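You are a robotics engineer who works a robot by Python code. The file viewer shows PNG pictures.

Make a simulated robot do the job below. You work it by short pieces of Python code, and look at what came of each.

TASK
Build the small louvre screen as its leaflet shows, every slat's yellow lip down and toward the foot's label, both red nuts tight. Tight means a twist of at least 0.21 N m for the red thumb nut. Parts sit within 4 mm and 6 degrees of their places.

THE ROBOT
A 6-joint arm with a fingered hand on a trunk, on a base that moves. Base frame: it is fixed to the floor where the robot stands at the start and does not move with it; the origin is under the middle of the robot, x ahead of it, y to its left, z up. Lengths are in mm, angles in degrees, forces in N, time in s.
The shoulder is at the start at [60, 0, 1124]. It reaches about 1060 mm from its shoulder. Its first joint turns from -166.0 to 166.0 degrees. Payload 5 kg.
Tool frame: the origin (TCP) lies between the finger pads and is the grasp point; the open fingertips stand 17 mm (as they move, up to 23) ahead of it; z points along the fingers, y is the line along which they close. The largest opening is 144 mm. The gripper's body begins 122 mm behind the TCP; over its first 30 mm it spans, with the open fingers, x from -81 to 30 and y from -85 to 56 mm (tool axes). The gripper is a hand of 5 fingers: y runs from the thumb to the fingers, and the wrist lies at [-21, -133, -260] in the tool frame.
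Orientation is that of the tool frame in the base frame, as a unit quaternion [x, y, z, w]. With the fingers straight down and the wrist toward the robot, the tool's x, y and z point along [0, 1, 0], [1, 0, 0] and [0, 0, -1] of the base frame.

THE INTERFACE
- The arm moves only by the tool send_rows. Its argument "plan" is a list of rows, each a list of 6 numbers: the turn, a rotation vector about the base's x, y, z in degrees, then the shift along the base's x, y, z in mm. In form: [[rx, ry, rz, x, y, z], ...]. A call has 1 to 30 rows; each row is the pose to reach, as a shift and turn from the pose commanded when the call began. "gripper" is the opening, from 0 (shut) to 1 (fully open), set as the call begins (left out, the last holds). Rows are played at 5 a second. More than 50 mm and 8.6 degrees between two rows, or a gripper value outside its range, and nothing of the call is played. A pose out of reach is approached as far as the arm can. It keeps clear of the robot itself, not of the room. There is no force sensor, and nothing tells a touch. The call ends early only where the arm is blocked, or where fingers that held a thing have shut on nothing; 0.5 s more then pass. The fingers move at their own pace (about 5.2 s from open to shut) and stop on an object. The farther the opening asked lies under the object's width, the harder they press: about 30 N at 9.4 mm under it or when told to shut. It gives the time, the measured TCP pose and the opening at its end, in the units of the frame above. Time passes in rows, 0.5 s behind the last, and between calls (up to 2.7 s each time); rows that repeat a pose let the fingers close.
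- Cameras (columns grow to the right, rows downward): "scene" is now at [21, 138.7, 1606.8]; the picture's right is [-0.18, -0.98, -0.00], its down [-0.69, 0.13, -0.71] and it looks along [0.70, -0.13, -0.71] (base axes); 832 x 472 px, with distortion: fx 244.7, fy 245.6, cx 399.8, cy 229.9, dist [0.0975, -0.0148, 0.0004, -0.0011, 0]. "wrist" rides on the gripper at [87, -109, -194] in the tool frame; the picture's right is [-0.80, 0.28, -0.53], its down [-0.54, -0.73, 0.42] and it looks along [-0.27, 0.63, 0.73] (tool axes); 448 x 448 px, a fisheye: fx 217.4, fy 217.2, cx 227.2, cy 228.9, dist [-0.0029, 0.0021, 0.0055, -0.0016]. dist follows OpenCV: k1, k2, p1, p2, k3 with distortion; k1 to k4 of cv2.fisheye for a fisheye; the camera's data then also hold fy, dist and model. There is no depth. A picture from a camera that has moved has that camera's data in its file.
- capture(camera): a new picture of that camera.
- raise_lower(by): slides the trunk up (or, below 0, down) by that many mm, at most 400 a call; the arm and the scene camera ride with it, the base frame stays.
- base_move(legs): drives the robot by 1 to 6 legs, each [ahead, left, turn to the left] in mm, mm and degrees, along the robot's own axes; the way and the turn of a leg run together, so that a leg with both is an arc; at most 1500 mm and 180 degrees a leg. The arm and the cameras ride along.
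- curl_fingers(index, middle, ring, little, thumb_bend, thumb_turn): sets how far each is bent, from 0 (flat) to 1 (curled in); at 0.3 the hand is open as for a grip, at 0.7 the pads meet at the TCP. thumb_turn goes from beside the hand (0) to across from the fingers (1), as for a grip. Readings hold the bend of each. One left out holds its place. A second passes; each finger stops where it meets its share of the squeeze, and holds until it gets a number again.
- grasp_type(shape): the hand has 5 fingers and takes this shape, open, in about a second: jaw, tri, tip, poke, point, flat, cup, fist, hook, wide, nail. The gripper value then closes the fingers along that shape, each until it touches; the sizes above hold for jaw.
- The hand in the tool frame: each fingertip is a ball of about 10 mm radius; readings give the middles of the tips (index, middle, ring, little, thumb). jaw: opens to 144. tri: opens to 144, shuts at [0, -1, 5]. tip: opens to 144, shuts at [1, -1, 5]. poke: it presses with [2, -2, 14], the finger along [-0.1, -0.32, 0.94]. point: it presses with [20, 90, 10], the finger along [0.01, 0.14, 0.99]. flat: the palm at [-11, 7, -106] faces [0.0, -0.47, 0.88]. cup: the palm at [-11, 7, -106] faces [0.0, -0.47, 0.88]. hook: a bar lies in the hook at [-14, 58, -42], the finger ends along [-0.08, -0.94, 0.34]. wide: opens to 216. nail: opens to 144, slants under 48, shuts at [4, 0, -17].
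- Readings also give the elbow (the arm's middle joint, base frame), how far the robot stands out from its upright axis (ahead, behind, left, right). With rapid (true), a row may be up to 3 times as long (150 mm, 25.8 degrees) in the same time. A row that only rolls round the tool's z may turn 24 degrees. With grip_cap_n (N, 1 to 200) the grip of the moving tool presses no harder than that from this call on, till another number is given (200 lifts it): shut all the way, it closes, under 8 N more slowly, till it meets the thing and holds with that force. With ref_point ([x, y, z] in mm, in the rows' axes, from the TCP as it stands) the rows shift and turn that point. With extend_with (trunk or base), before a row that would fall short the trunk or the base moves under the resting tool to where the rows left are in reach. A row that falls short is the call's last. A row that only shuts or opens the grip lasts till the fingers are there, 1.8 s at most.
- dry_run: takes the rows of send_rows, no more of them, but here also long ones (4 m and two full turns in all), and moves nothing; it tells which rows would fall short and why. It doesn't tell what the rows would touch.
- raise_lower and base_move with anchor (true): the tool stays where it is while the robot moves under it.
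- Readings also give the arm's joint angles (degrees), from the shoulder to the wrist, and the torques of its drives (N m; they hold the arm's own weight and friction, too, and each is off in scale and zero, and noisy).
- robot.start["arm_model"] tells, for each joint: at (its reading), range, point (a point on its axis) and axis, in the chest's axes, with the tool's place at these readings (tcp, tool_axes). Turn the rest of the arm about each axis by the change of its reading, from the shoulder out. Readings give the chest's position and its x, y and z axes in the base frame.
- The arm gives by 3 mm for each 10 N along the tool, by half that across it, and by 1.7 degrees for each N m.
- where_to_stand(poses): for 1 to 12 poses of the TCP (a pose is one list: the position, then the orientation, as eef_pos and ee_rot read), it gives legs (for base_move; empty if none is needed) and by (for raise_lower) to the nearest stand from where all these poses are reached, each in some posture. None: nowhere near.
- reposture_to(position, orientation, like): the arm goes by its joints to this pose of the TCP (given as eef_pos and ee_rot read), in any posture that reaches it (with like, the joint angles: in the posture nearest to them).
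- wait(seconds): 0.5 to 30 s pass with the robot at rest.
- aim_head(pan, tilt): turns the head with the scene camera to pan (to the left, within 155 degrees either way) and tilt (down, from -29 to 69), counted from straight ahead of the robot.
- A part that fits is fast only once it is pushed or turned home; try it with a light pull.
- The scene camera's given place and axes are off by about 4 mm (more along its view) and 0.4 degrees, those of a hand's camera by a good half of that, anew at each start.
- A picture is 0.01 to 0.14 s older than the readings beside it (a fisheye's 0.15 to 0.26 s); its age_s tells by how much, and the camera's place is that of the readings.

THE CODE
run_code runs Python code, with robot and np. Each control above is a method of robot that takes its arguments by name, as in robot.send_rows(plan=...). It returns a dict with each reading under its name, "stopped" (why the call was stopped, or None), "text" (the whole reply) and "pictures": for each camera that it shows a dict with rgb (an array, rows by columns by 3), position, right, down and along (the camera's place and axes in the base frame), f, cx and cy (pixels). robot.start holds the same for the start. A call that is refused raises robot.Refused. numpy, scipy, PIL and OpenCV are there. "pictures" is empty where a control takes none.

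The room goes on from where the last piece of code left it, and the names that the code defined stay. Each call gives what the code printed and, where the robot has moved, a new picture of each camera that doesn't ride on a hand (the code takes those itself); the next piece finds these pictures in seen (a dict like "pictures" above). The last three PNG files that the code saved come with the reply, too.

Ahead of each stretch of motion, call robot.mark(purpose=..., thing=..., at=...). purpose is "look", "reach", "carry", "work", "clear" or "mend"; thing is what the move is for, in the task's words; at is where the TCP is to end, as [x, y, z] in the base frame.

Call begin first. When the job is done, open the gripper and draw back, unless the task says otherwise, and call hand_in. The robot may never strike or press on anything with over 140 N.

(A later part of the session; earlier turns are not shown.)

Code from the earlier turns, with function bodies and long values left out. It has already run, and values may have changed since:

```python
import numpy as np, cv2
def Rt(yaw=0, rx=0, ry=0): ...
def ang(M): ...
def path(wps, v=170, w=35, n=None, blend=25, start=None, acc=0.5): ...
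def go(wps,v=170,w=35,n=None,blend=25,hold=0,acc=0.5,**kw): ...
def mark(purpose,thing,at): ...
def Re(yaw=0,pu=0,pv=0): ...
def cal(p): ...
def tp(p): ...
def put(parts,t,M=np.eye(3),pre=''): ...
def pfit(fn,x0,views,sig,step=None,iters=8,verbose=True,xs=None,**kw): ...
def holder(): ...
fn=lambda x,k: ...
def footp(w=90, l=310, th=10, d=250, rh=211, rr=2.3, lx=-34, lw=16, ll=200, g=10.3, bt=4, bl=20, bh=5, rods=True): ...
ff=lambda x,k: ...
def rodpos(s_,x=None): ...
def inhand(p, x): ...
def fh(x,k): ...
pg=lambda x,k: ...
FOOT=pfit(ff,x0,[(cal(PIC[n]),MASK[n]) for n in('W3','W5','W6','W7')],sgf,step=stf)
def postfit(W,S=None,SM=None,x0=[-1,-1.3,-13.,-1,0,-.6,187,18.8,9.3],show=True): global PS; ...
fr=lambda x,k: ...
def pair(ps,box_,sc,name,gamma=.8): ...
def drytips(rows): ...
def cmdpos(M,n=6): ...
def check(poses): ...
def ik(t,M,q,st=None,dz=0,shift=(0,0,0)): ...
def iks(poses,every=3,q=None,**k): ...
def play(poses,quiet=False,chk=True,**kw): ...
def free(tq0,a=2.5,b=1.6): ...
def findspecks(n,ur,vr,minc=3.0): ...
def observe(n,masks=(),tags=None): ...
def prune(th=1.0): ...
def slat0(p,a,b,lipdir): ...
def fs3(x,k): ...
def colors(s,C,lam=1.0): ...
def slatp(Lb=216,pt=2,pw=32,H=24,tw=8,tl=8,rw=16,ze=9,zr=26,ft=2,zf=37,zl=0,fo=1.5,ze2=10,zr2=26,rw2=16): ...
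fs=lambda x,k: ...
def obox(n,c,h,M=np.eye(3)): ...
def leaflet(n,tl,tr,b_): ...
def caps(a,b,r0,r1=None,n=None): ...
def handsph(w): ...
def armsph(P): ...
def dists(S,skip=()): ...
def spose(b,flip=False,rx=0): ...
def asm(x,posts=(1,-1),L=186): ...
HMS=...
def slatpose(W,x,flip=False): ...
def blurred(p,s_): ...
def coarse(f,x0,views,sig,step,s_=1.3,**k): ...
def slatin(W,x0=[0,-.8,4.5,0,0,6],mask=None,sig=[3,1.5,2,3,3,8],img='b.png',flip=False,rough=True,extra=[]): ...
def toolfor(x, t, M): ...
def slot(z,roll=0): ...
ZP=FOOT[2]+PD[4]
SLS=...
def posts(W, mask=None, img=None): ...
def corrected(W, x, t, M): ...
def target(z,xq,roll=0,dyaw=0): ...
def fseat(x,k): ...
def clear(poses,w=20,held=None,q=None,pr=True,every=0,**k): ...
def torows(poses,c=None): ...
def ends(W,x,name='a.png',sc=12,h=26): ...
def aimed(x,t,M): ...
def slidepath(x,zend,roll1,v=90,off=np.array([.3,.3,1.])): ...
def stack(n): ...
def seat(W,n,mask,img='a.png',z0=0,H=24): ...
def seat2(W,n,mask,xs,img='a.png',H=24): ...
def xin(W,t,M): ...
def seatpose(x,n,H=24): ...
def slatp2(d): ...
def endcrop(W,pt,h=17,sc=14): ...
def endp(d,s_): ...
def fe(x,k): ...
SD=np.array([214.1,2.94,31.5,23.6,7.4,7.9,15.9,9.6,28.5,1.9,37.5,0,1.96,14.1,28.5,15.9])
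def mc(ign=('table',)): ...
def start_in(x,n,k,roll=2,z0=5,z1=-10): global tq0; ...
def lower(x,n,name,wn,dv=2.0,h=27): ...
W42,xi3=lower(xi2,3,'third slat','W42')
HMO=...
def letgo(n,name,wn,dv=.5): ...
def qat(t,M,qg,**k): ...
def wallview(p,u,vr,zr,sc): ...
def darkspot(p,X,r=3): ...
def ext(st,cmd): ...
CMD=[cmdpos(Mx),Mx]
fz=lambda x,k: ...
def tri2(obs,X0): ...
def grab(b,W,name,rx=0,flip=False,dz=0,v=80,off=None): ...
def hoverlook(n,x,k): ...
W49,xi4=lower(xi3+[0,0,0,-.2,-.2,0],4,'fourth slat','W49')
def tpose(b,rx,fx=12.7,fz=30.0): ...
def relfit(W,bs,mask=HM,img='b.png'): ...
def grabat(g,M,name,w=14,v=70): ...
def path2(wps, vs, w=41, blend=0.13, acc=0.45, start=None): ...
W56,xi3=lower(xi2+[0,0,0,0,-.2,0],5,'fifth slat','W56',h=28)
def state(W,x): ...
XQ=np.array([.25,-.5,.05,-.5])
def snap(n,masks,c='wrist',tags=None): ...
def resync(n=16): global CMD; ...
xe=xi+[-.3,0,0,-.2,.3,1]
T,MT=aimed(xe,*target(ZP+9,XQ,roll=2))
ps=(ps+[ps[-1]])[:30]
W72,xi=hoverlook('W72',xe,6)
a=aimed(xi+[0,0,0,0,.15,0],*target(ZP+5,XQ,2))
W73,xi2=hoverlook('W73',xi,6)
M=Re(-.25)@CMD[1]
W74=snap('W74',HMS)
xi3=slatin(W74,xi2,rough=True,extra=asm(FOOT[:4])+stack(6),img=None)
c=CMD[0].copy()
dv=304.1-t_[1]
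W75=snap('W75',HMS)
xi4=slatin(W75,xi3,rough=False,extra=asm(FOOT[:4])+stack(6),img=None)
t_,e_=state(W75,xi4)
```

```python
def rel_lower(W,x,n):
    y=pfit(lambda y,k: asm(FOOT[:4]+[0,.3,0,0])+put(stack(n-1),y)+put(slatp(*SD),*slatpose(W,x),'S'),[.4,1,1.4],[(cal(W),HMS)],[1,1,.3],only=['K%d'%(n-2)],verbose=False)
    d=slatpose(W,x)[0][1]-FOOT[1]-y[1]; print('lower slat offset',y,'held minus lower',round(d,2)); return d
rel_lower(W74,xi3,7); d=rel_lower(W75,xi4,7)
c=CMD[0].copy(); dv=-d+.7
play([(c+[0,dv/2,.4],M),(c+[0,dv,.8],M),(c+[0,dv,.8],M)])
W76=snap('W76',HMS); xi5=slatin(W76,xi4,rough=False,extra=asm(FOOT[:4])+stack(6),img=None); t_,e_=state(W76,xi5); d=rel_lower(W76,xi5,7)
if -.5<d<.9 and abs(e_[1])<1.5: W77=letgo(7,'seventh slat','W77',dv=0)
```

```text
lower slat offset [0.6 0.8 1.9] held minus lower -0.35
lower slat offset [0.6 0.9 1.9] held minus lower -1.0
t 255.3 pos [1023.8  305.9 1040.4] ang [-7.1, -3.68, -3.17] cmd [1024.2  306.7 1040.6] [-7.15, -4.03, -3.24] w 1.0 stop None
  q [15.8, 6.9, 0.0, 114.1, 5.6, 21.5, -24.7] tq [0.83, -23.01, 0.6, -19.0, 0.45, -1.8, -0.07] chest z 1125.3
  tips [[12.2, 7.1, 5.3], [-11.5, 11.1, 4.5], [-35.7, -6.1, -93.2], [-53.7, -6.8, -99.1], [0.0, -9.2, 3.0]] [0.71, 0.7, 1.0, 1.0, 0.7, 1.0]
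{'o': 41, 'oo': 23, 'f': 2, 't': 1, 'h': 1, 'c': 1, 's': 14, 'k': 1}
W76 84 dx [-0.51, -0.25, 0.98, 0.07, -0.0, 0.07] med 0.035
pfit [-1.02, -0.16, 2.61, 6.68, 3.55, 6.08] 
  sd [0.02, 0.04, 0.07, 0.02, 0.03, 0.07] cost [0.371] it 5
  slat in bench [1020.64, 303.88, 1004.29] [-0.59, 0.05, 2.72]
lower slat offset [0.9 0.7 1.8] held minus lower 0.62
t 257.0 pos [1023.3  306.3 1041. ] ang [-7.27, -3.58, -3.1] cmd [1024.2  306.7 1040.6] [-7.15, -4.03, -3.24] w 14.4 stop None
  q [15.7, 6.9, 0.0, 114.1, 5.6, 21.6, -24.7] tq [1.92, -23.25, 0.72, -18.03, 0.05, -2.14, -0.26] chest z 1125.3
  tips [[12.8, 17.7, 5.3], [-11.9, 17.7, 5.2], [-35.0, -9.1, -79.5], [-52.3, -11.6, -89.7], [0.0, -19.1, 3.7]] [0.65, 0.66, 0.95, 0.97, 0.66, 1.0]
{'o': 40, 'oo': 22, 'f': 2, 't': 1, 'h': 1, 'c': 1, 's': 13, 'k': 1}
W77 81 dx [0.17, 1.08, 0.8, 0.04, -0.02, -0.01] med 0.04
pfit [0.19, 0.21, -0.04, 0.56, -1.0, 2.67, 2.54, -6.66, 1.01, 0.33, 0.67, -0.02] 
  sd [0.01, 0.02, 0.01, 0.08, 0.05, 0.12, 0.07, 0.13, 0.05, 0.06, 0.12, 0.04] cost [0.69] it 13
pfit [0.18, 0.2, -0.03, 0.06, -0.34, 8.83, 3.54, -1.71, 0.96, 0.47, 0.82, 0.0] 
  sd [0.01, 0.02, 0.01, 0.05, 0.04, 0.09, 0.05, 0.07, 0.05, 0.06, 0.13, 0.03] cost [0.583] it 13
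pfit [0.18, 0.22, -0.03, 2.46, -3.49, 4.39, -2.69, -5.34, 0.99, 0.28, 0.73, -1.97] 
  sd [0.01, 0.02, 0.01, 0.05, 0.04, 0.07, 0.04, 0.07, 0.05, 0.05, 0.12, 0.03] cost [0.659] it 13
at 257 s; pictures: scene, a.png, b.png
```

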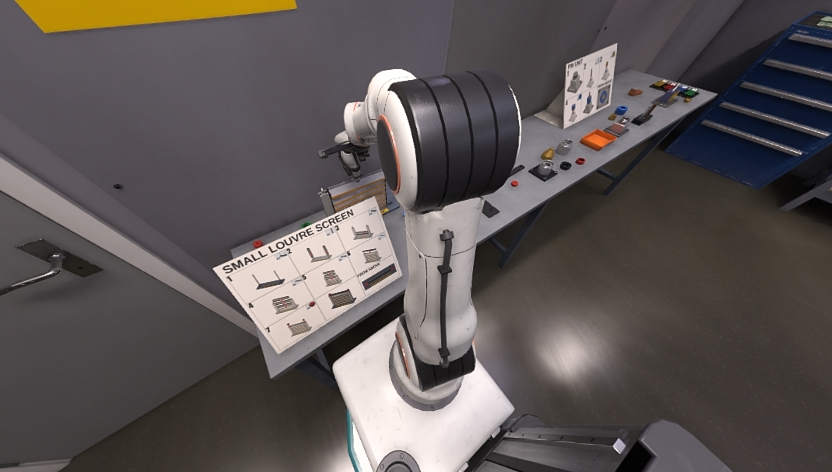

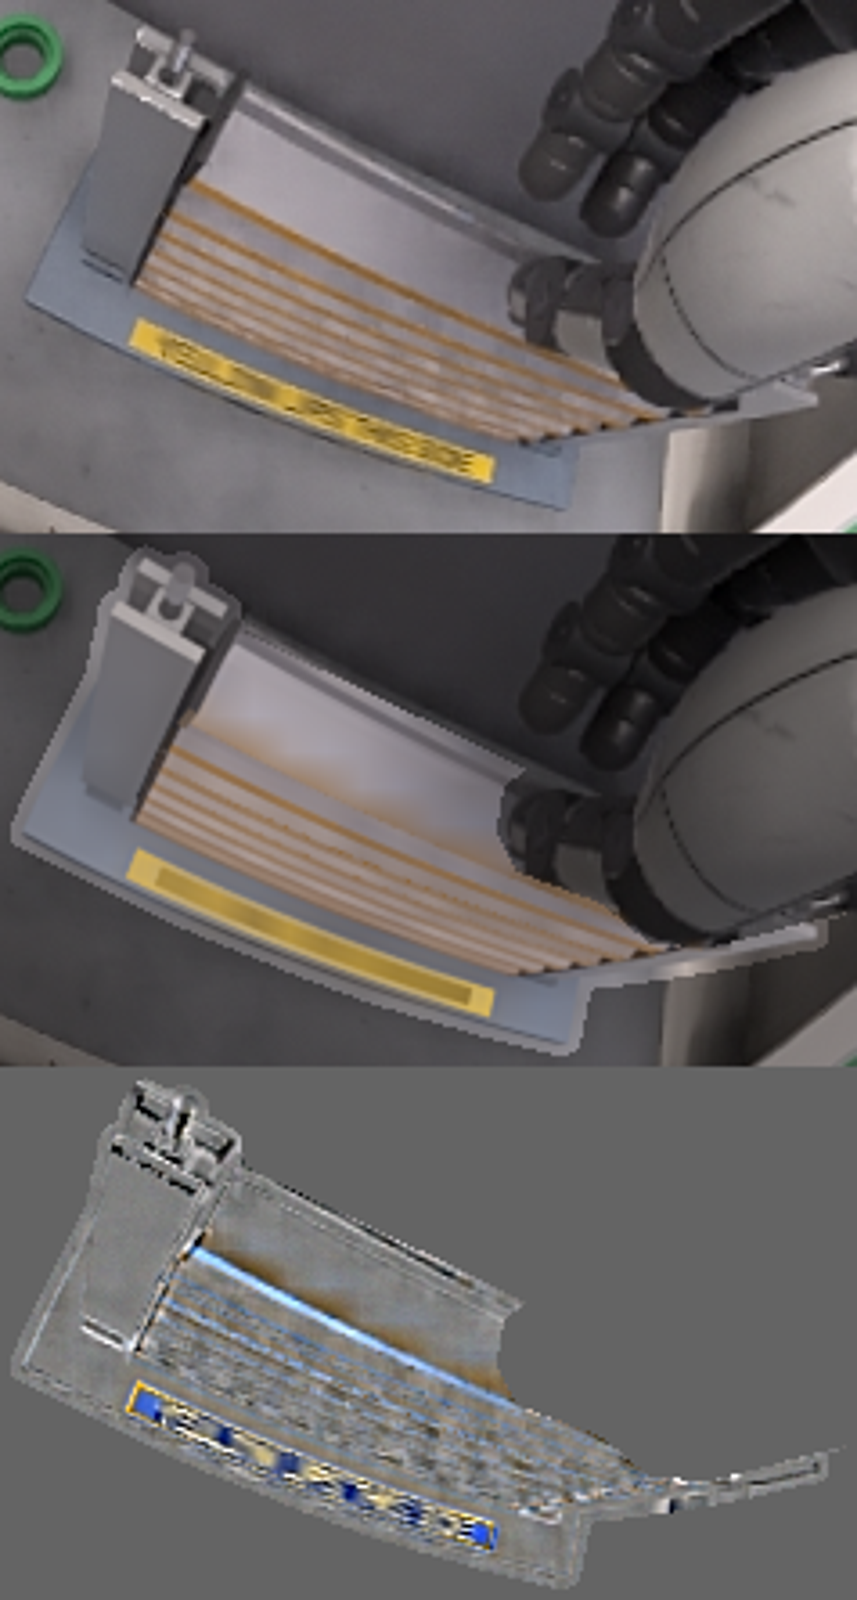

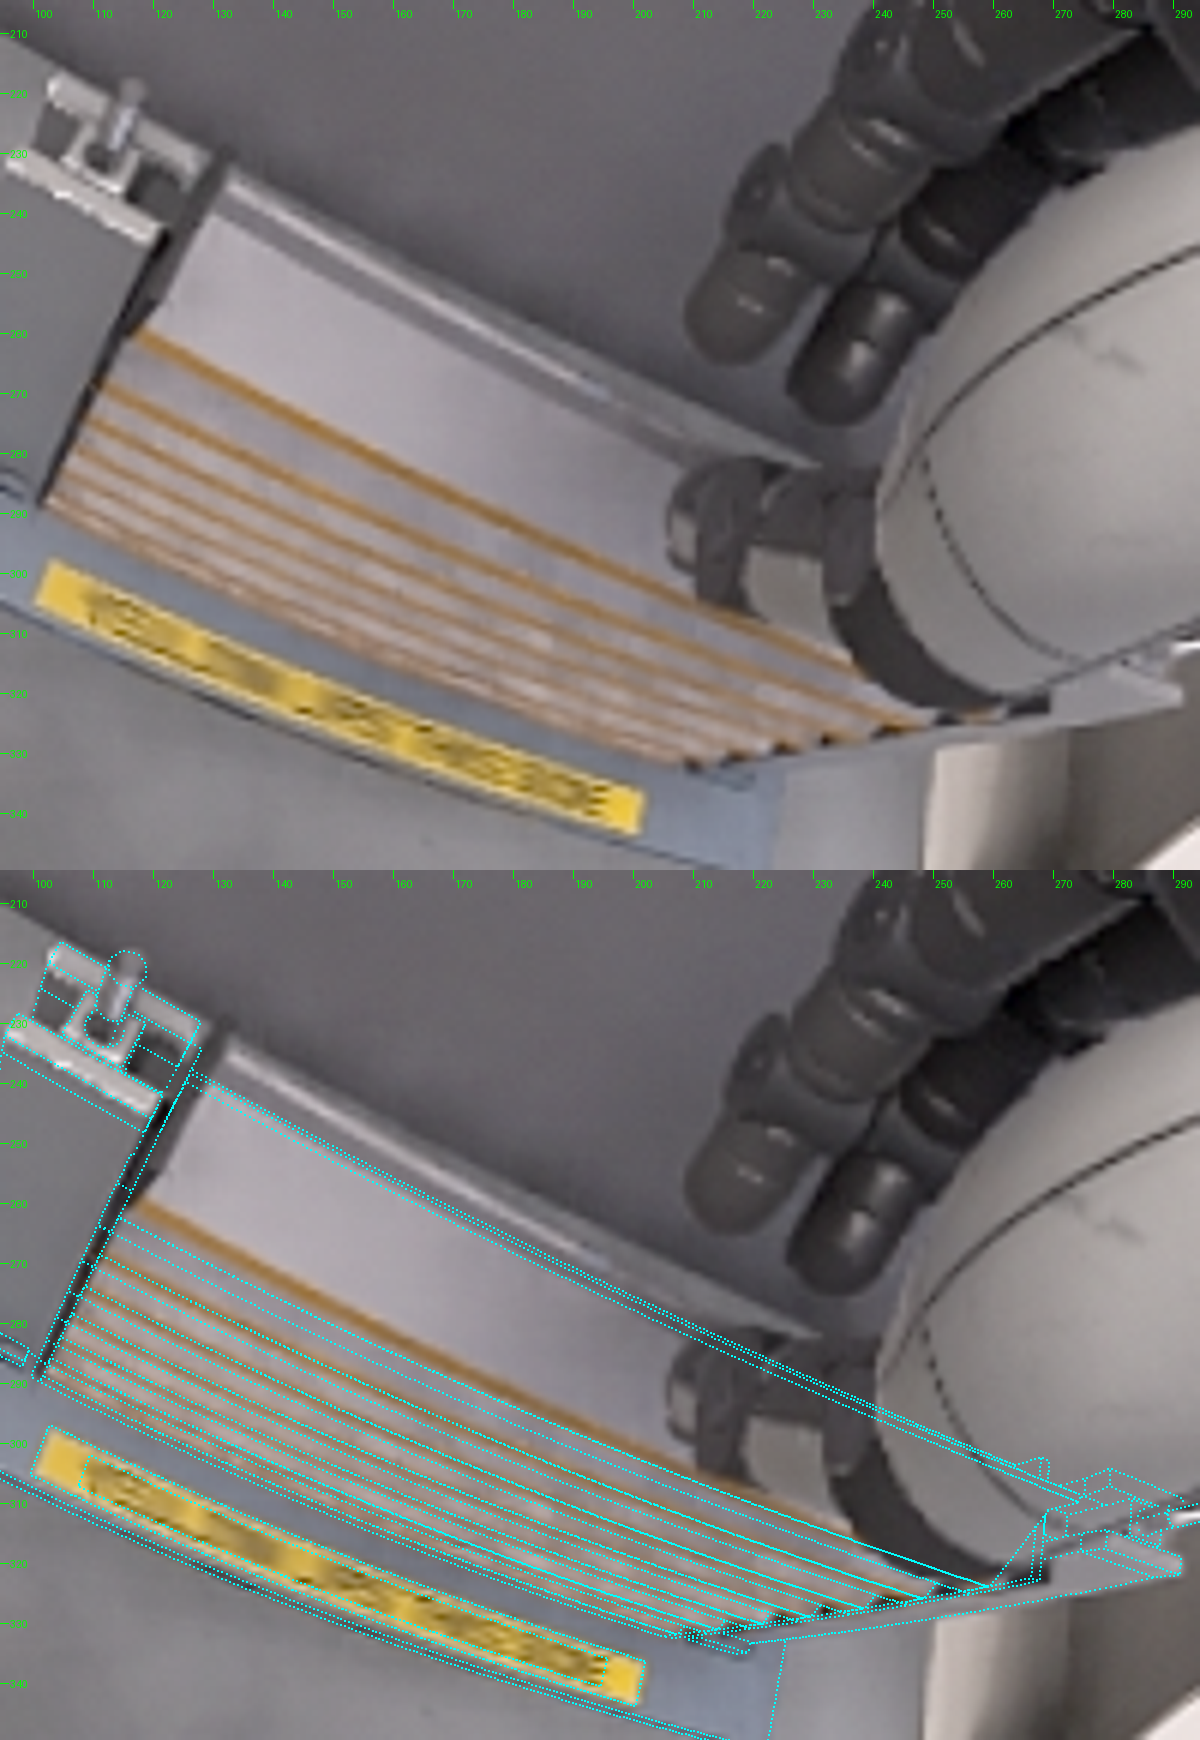

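```python
xs_=seat2(W77,7,HMO,[8.5,3.5,0],None); ts,Ms=seatpose(xs_,7); print(ts)
OFF=np.array([-.1,-.9,0]); xg=np.array([0,-.5,3.3,.7,0,5.5])
g,M=aimed(xg,ts,Re(FOOT[3],3.5,0)); print(g,ang(M))
ps=path([(g,M)],v=40,w=12); clear(ps,w=14)
mark('mend','seventh slat',g); play(ps); play([(g,M)]*3,gripper=0,grip_cap_n=16)
W78=snap('W78',HMS); xi=slatin(W78,xg,extra=asm(FOOT[:4])+stack(6)); print(tp(W78)[0]-CMD[0])
```

```text
pfit [0.18, 0.21, -0.03, -0.06, -0.28, 9.27, 3.64, -1.92, 0.95, 0.48, 0.84, 0.05] 
  sd [0.01, 0.02, 0.01, 0.05, 0.04, 0.09, 0.05, 0.07, 0.05, 0.05, 0.12, 0.03] cost [0.583] it 13
[1021.1  302.5  985.5]
[1023.3  301.1 1022.7] [-1.6 -5.4  3.6]
7 rows;  clear {('hand', 'stack'): (-7, 6)} 
  qmin [ 16.    6.9 114.4   8.2  20.7 -66.3] qmax [ 22.1  10.1 114.7  41.3  26.6 -27.1] qend [ 22.1  10.1 114.4  41.3  26.6 -66.3] maxstep [1.5 0.8 0.1 8.7 1.8 9.9]
t 258.8 pos [1022.4  298.7 1023.1] ang [-1.7, -5.22, 3.55] cmd [1023.3  301.1 1022.7] [-1.63, -5.45, 3.58] w 14.4 stop None
  q [22.1, 9.9, 0.0, 113.9, 39.4, 27.0, -64.5] tq [2.02, -24.22, 0.44, -17.66, 0.94, -0.93, -0.27] chest z 1125.3
  tips [[12.8, 17.7, 5.3], [-11.9, 17.7, 5.2], [-35.4, -10.1, -78.1], [-51.3, -11.4, -87.6], [0.0, -19.1, 3.7]] [0.65, 0.66, 0.95, 0.96, 0.66, 1.0]
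t 260.3 pos [1022.4  298.8 1022.7] ang [-1.85, -5.05, 3.54] cmd [1023.3  301.1 1022.7] [-1.63, -5.45, 3.58] w 0.0 stop None
  q [22.0, 9.9, 0.0, 114.0, 39.4, 26.9, -64.4] tq [1.92, -24.82, 0.22, -18.27, 0.82, -0.94, -0.26] chest z 1125.3
  tips [[11.8, 8.2, 5.9], [-12.3, 8.9, 4.3], [-34.3, -10.0, -86.6], [-51.0, -9.5, -95.0], [0.4, -8.8, 3.8]] [0.7, 0.7, 0.99, 1.0, 0.71, 1.0]
{'o': 42, 'oo': 25, 'f': 2, 't': 1, 'h': 1, 'c': 1, 's': 14, 'k': 2}
W78 88 dx [-0.98, -0.39, 0.71, 0.05, -0.04, 0.01] med 0.034
pfit [0.08, 0.09, 2.99, 1.05, 0.25, 8.37] 
  sd [0.03, 0.04, 0.05, 0.02, 0.03, 0.06] cost [0.421] it 2
  slat in bench [1020.1, 302.35, 985.92] [-0.48, 3.72, 3.16]
[ 0.2 -1.2 -0.1]
at 260 s; pictures: scene, b.png
```

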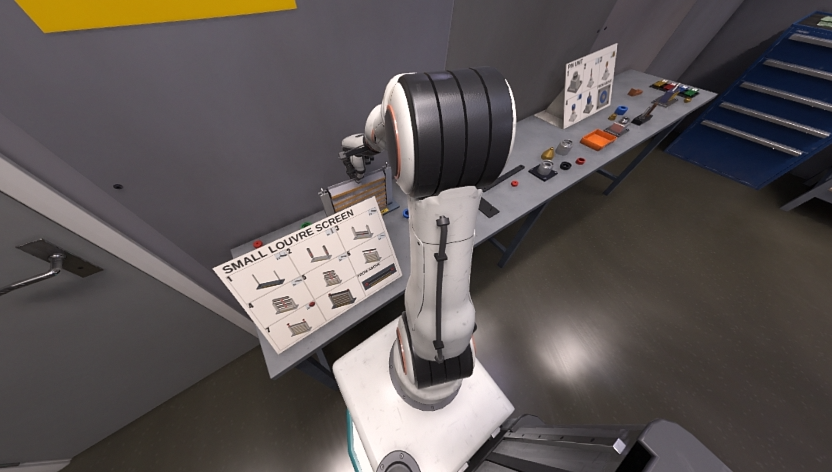

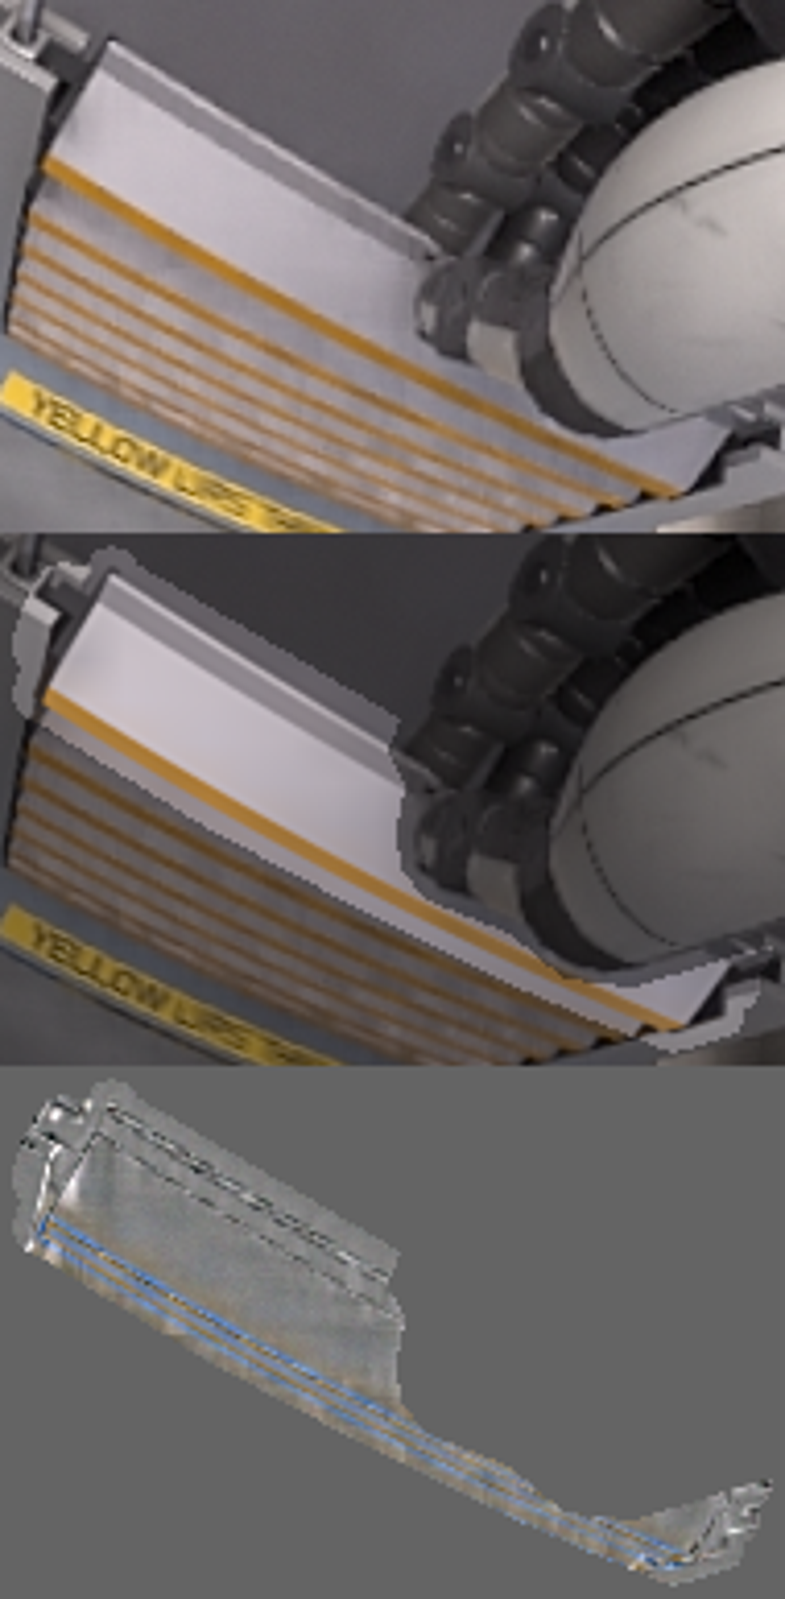

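```python
OFF=np.array([.1,-1.3,-.8]); t,Mq=slot(1006.5,2); a=aimed(xi,t+[0,.8,0],Mq); print(a[0],ang(a[1]))
mark('mend','seventh slat',a[0]); go([a],v=30,w=8,hold=1,acc=.4)
W79=snap('W79',HMS); xi2=slatin(W79,xi,extra=asm(FOOT[:4])+stack(6)); print(tp(W79)[0]-CMD[0]); d=rel_lower(W79,xi2,7); ends(W79,xi2)
for W,x,n in ((W42,None,3),(W49,None,4),(W56,None,5)):
    x=slatin(W,{3:[0.02,-1.25,3.87,-0.62,-0.21,5.8],4:[2.27,-0.99,3.57,1.23,0.72,4.89],5:[0.76,-0.48,2.42,4.06,1.43,5.56]}[n],rough=False,extra=asm(FOOT[:4])+stack(n-1),img=None); rel_lower(W,x,n)
```

```text
[1023.2  304.6 1044.2] [-1.6 -6.4 -0.1]
t 261.9 pos [1022.7  302.7 1045. ] ang [-1.7, -6.56, -0.02] cmd [1023.2  304.6 1044.2] [-1.65, -6.38, -0.14] w 0.0 stop None
  q [20.1, 6.6, 0.0, 115.0, 33.0, 24.2, -57.4] tq [0.89, -24.05, 0.33, -18.89, 0.66, -1.12, -0.21] chest z 1125.3
  tips [[12.1, 7.5, 4.4], [-12.9, 9.1, 5.0], [-34.6, -5.8, -93.0], [-52.7, -6.8, -99.9], [0.4, -8.8, 3.8]] [0.7, 0.7, 1.0, 1.0, 0.7, 1.0]
{'o': 48, 'oo': 29, 'f': 2, 't': 1, 'h': 1, 'c': 1, 's': 13, 'k': 2}
W79 97 dx [-0.65, -0.42, 1.96, 0.16, -0.07, 0.06] med 0.041
pfit [-0.3, -0.8, 1.94, 1.55, 1.35, 7.44] 
  sd [0.02, 0.03, 0.04, 0.01, 0.02, 0.06] cost [0.388] it 3
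  slat in bench [1019.87, 303.8, 1007.85] [0.01, 1.37, 0.94]
[-0.2 -1.3 -0.4]
lower slat offset [0.6 1.2 1.7] held minus lower 0.04
pfit [0.11, -1.1, 4.12, -0.7, -0.37, 5.94] 
  sd [0.03, 0.04, 0.05, 0.02, 0.04, 0.06] cost [0.392] it 5
  slat in bench [1020.82, 303.78, 906.67] [-0.5, -0.33, 2.08]
lower slat offset [-0.4  1.3  1.4] held minus lower -0.11
pfit [2.3, -0.96, 3.62, 1.21, 0.69, 4.93] 
  sd [0.03, 0.04, 0.06, 0.02, 0.04, 0.07] cost [0.33] it 2
  slat in bench [1021.04, 303.61, 932.06] [-0.34, -0.28, 1.05]
lower slat offset [0.2 1.3 1.5] held minus lower -0.24
pfit [0.75, -0.5, 2.36, 4.08, 1.45, 5.55] 
  sd [0.03, 0.05, 0.08, 0.02, 0.05, 0.08] cost [0.362] it 2
  slat in bench [1020.58, 303.66, 955.7] [-0.47, -0.32, 1.92]
lower slat offset [0.5 1.1 1.4] held minus lower 0.03
at 262 s; pictures: scene, b.png, a.png
```

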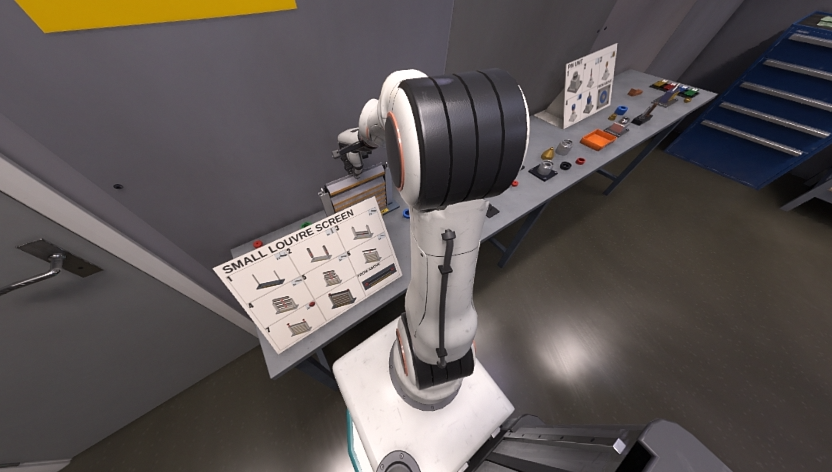

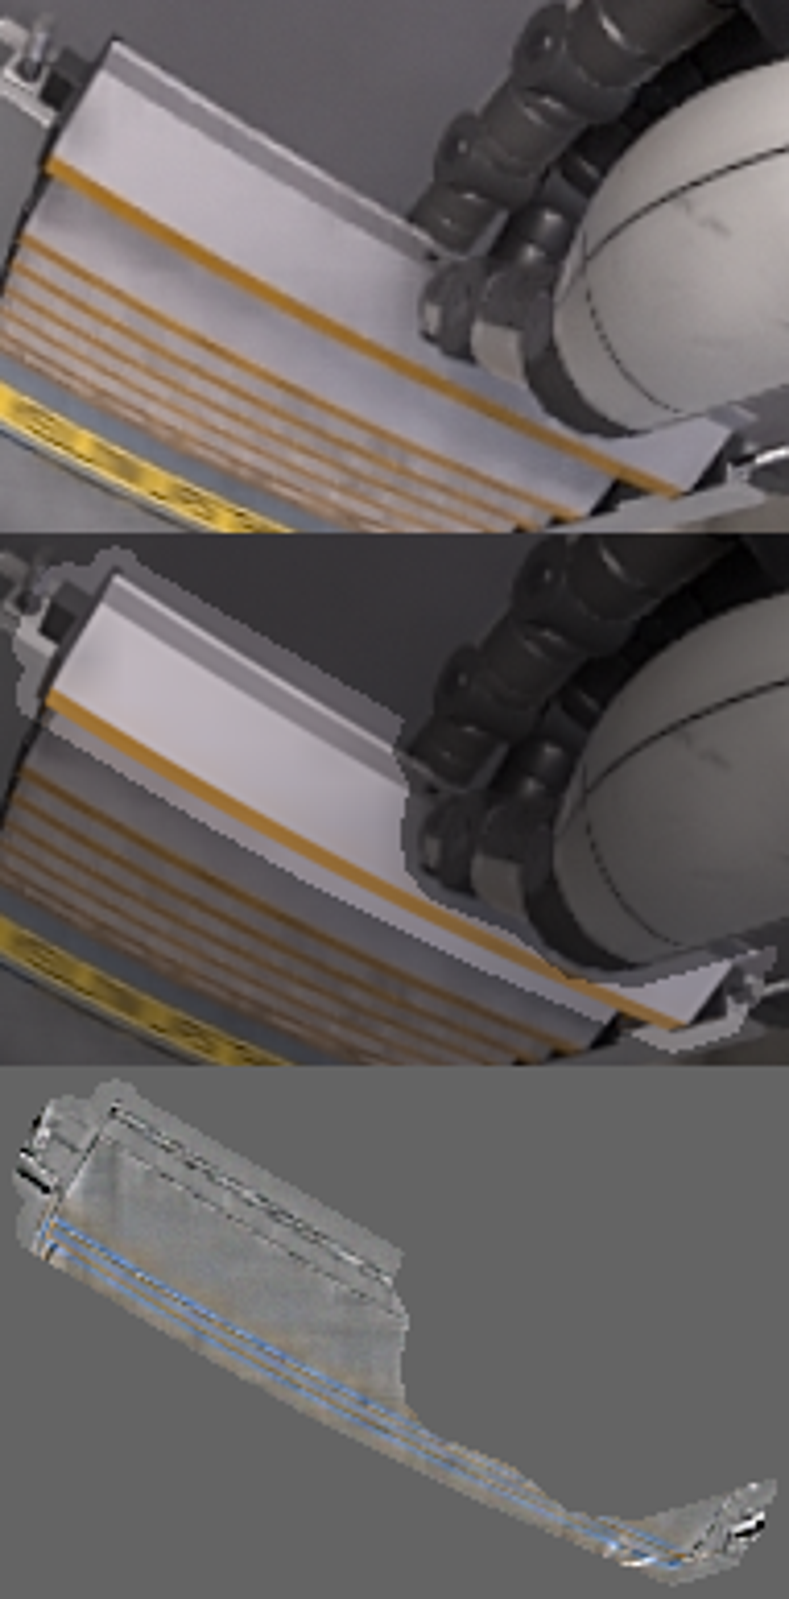

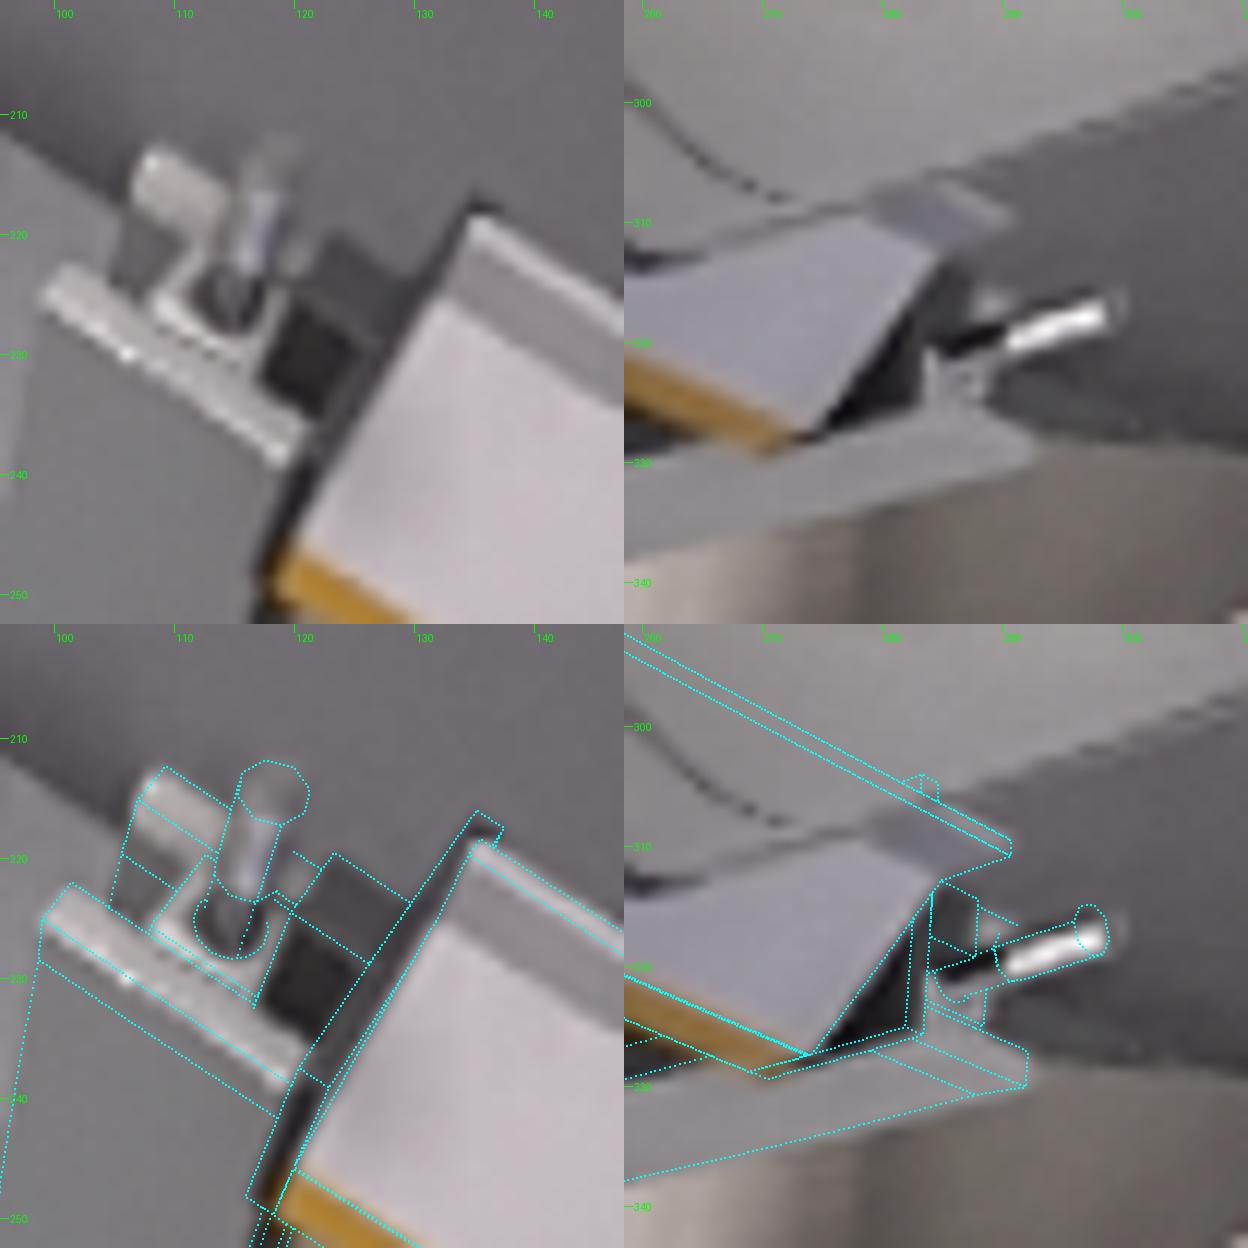

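```python
a_=ang(CMD[1]); M=Rt(a_[0]-.4,a_[1],a_[2]-1.2); c=CMD[0]+[.7,.5,-2]
go([(c,M)],v=15,w=5,acc=.3,hold=1)
W80=snap('W80',HMS); xi3=slatin(W80,xi2,extra=asm(FOOT[:4])+stack(6),img=None); d=rel_lower(W80,xi3,7); t_,e_=state(W80,xi3)
if -.45<d<.7 and abs(e_[1])<1.2: W81=letgo(7,'seventh slat','W81',dv=.4)
```

```text
t 262.8 pos [1022.6  304.2 1042.4] ang [-2.05, -6.22, -1.04] cmd [1023.9  305.1 1042.2] [-2.05, -6.38, -1.34] w 0.0 stop None
  q [19.2, 6.5, 0.0, 115.5, 30.5, 22.4, -53.9] tq [0.58, -23.71, 0.24, -18.29, 0.89, -0.85, -0.1] chest z 1125.3
  tips [[12.1, 7.5, 4.4], [-12.9, 9.1, 5.0], [-34.6, -5.8, -93.0], [-52.7, -6.8, -99.9], [0.4, -8.8, 3.8]] [0.7, 0.7, 1.0, 1.0, 0.7, 1.0]
{'o': 50, 'oo': 29, 'f': 2, 't': 1, 'h': 1, 'c': 1, 's': 12, 'k': 2}
W80 98 dx [0.65, -0.78, 0.44, -0.01, -0.02, -0.03] med 0.033
pfit [-0.51, -1.19, 1.35, 2.1, 1.76, 7.1] 
  sd [0.02, 0.03, 0.04, 0.01, 0.02, 0.06] cost [0.42] it 3
  slat in bench [1020.22, 303.97, 1007.22] [0.07, 0.55, 0.81]
lower slat offset [0.7 1.4 1.7] held minus lower 0.0
t 264.5 pos [1022.5  306.  1041.8] ang [-2.05, -6.22, -1.04] cmd [1023.9  305.5 1042.2] [-2.05, -6.38, -1.34] w 16.3 stop None
  q [19.0, 6.4, 0.0, 115.5, 30.3, 22.4, -53.6] tq [2.07, -23.03, -0.1, -18.34, 0.54, -1.5, -0.26] chest z 1125.3
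  tips [[12.6, 17.7, 6.1], [-11.9, 18.0, 5.1], [-34.8, -9.0, -80.5], [-51.8, -11.3, -88.5], [0.1, -19.0, 3.6]] [0.65, 0.65, 0.96, 0.96, 0.65, 1.0]
{'o': 50, 'oo': 29, 'f': 2, 't': 1, 'h': 1, 'c': 1, 's': 10, 'k': 2}
W81 96 dx [-1.43, -0.13, 0.24, -0.01, 0.0, -0.01] med 0.035
pfit [0.24, 0.37, 0.01, 1.79, -1.33, 0.99, -0.61, -2.07, 0.65, 0.96, 1.18, -0.61] 
  sd [0.01, 0.02, 0.01, 0.03, 0.03, 0.03, 0.02, 0.06, 0.04, 0.04, 0.07, 0.02] cost [0.724] it 13
pfit [0.24, 0.35, 0.01, 0.11, 0.12, 9.2, 3.53, -1.8, 0.63, 0.98, 1.27, 0.08] 
  sd [0.01, 0.02, 0.01, 0.04, 0.03, 0.07, 0.04, 0.08, 0.04, 0.05, 0.07, 0.02] cost [0.582] it 13
pfit [0.24, 0.38, 0.02, 4.24, -1.41, 4.69, -1.51, -7.79, 0.83, 0.99, 0.81, -1.23] 
  sd [0.01, 0.02, 0.01, 0.05, 0.04, 0.09, 0.06, 0.1, 0.04, 0.05, 0.08, 0.03] cost [0.728] it 13
at 265 s; pictures: scene, a.png, b.png
```

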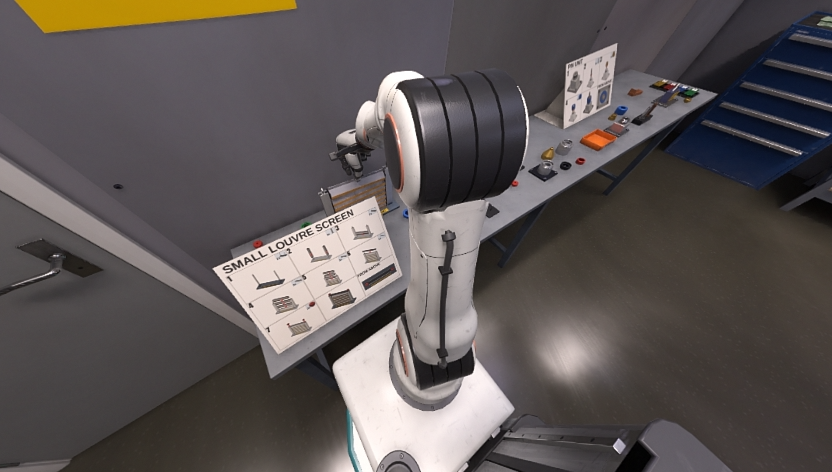

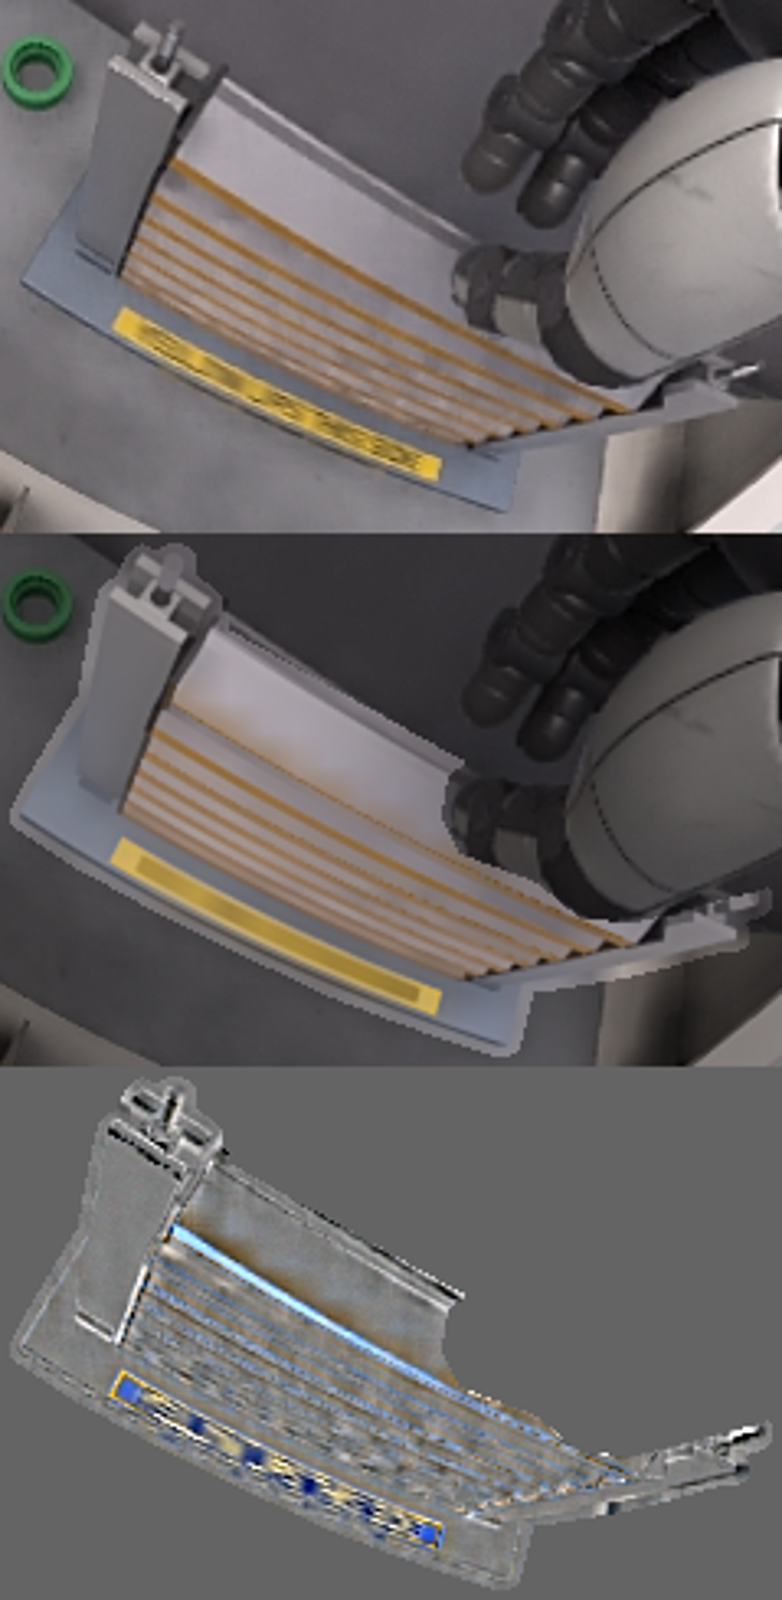

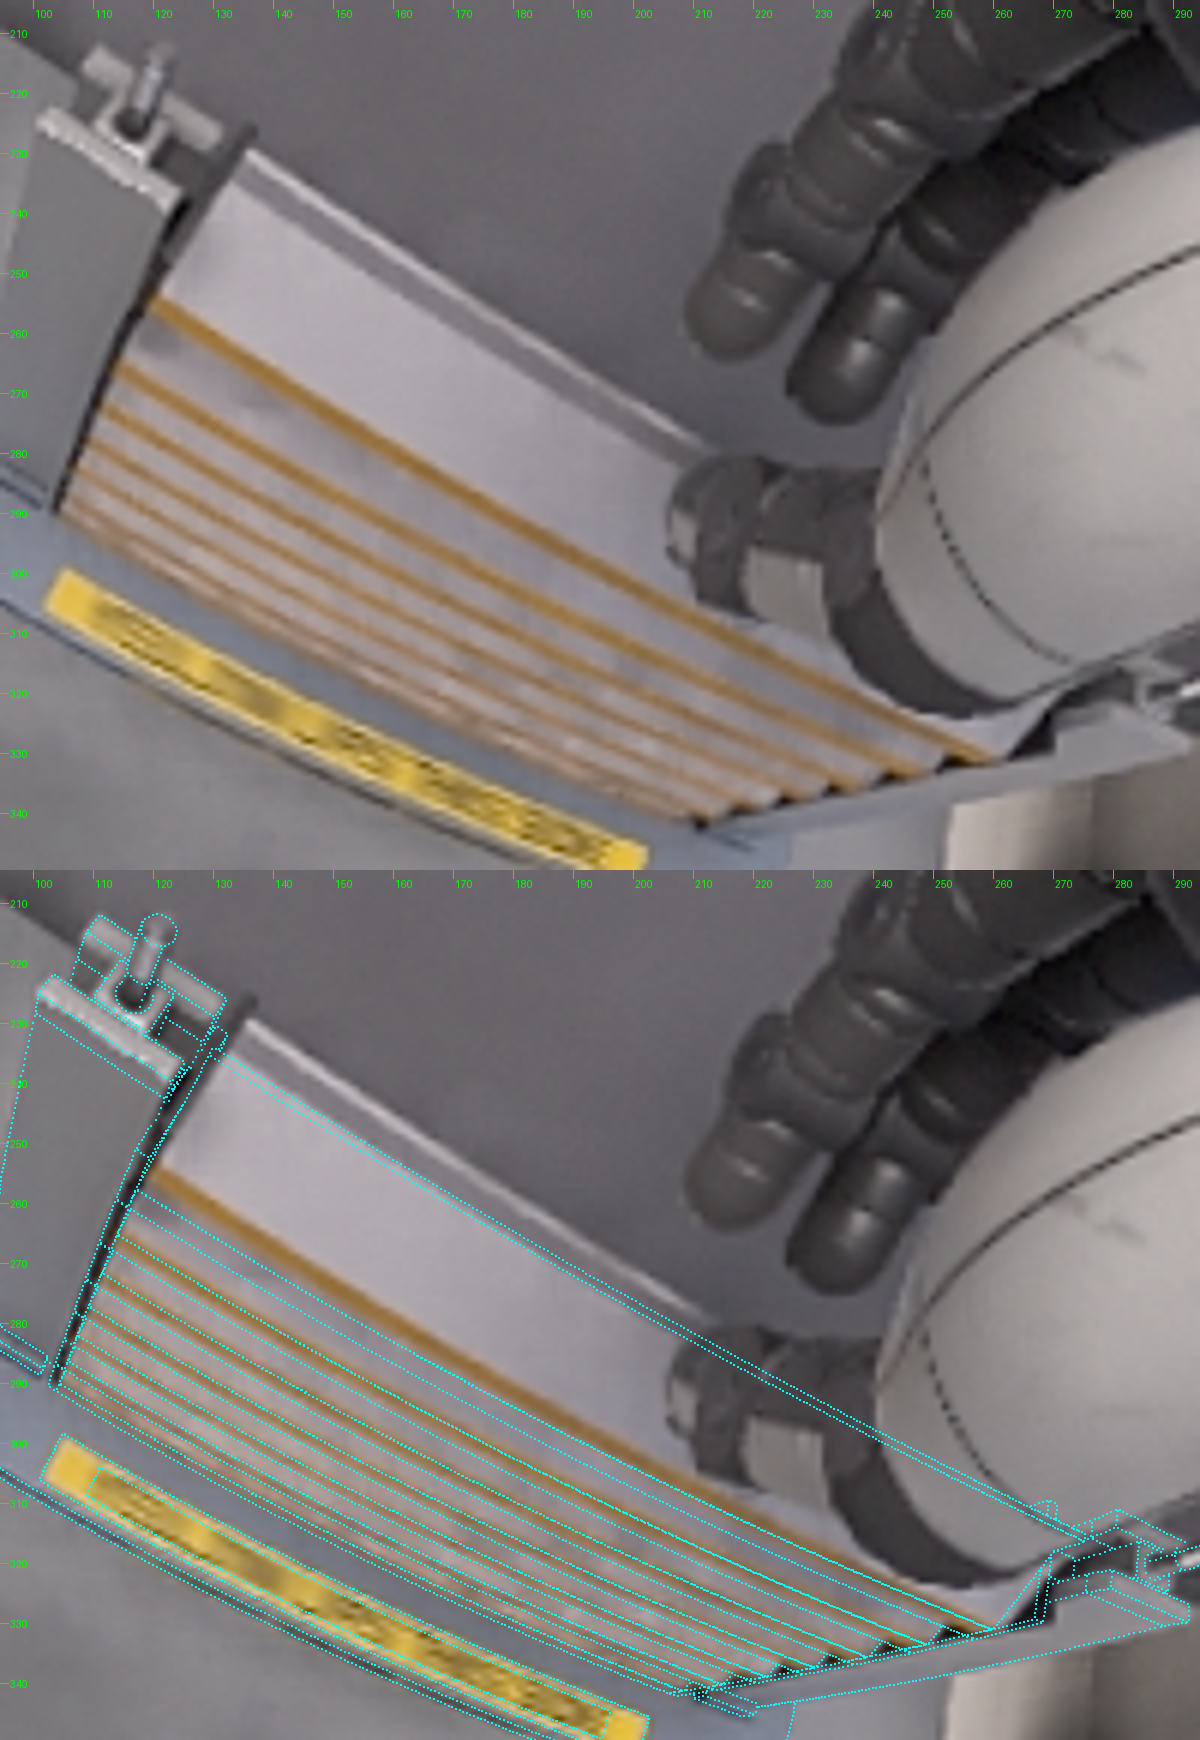

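```python
xs_=seat2(W81,7,HMO,[9,3.5,-1.5],None); ts,Ms=seatpose(xs_,7); print(ts)
OFF=np.array([0,-1.1,0]); xg=np.array([0,-.3,3.3,1.,0,5.5])
g,M=aimed(xg,ts,Re(FOOT[3],3.5,0)); print(g,ang(M))
mark('mend','seventh slat',g); go([(g,M)],v=40,w=12); play([(g,M)]*3,gripper=0,grip_cap_n=16)
W82=snap('W82',HMS); xi=slatin(W82,xg,extra=asm(FOOT[:4])+stack(6),img=None); t0_,e0_=state(W82,xi); off=tp(W82)[0]-CMD[0]; print(off)
zl=t0_[2]+108*np.sin(np.radians(e0_[1])); print('left end',zl)
OFF=np.array([0,-1.2,-.2])
a=aimed(xi,np.array([1020.9,t0_[1],zl+1.8]),Re(FOOT[3]-.2,-3.2,2)); b=(a[0]+[0,1.9,-.3],a[1]); print(a[0],ang(a[1]))
play(path2([a,b],[20,4],w=7,blend=.05,acc=.3)+[b])
W83=snap('W83',HMS); xi2=slatin(W83,xi,extra=asm(FOOT[:4])+stack(6)); print(tp(W83)[0]-CMD[0]); d=rel_lower(W83,xi2,7); t_,e_=state(W83,xi2)
print('ends',t_[2]+108*np.sin(np.radians(e_[1])),t_[2]-108*np.sin(np.radians(e_[1])))
```

```text
pfit [0.24, 0.36, 0.01, 0.09, 0.12, 9.26, 3.56, -1.84, 0.68, 0.97, 1.1, 0.1] 
  sd [0.01, 0.02, 0.01, 0.04, 0.03, 0.07, 0.04, 0.08, 0.04, 0.05, 0.08, 0.02] cost [0.586] it 8
[1021.3  303.   985.4]
[1023.2  301.8 1022.7] [-1.9 -5.4  3.6]
t 266.0 pos [1022.3  301.8 1023.2] ang [-2.12, -5.25, 3.83] cmd [1023.2  301.8 1022.7] [-1.93, -5.43, 3.61] w 16.3 stop None
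  q [21.9, 9.7, 0.0, 114.4, 40.1, 26.6, -64.6] tq [2.08, -23.98, 0.29, -17.9, 0.86, -0.9, -0.32] chest z 1125.3
  tips [[12.6, 17.7, 6.1], [-11.9, 18.0, 5.1], [-34.5, -10.2, -80.0], [-51.2, -11.9, -88.0], [0.1, -19.0, 3.6]] [0.65, 0.65, 0.95, 0.96, 0.65, 1.0]
t 267.7 pos [1022.8  301.7 1023.5] ang [-2.03, -5.34, 3.75] cmd [1023.2  301.8 1022.7] [-1.93, -5.43, 3.61] w 0.2 stop None
  q [21.9, 9.7, 0.0, 114.5, 40.3, 26.5, -64.7] tq [1.52, -23.24, 0.28, -16.52, 0.58, -0.65, -0.24] chest z 1125.3
  tips [[12.0, 8.3, 6.1], [-12.3, 9.0, 5.6], [-35.0, -8.3, -87.3], [-52.2, -10.2, -95.8], [0.8, -11.3, 3.6]] [0.7, 0.7, 0.99, 1.0, 0.7, 1.0]
{'o': 39, 'oo': 23, 'f': 2, 'h': 1, 'c': 1, 's': 12, 'k': 2}
W82 80 dx [-0.39, -0.1, 0.78, 0.07, -0.16, -0.04] med 0.04
pfit [-1.56, -1.52, 2.68, 1.26, 0.2, 6.3] 
  sd [0.03, 0.04, 0.06, 0.02, 0.03, 0.06] cost [0.403] it 7
  slat in bench [1019.4, 302.7, 985.78] [-0.41, 3.81, 0.82]
[-0.1 -0.1 -0.1]
left end 992.95704766373
[1025.4  307.4 1031.5] [-1.8 -4.4 -3.3]
t 269.8 pos [1024.8  307.  1031.2] ang [-1.89, -4.42, -3.28] cmd [1025.4  309.3 1031.2] [-1.81, -4.36, -3.31] w 0.2 stop None
  q [17.3, 7.8, 0.0, 114.7, 20.9, 21.3, -44.7] tq [-1.55, -23.31, 0.21, -17.57, 0.98, -0.37, 0.1] chest z 1124.2
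  tips [[12.3, 7.3, 4.5], [-11.2, 7.9, 4.6], [-35.8, -6.2, -92.3], [-52.7, -7.8, -99.1], [-1.3, -10.8, 4.5]] [0.7, 0.7, 1.0, 1.0, 0.7, 1.0]
{'o': 45, 'oo': 28, 'f': 2, 't': 1, 'h': 1, 'c': 1, 's': 11, 'k': 2}
W83 91 dx [0.88, 0.32, 1.08, 0.11, -0.12, -0.01] med 0.033
pfit [-2.35, -1.63, 2.68, 1.43, 2.16, 7.58] 
  sd [0.02, 0.03, 0.05, 0.02, 0.03, 0.07] cost [0.427] it 3
  slat in bench [1019.47, 303.72, 994.51] [-0.36, -1.12, 3.29]
[-0.6 -2.5 -0.2]
lower slat offset [0.1 1.1 1.8] held minus lower 0.06
ends 992.3904702903807 996.6247717877824
at 270 s; pictures: scene, b.png
```

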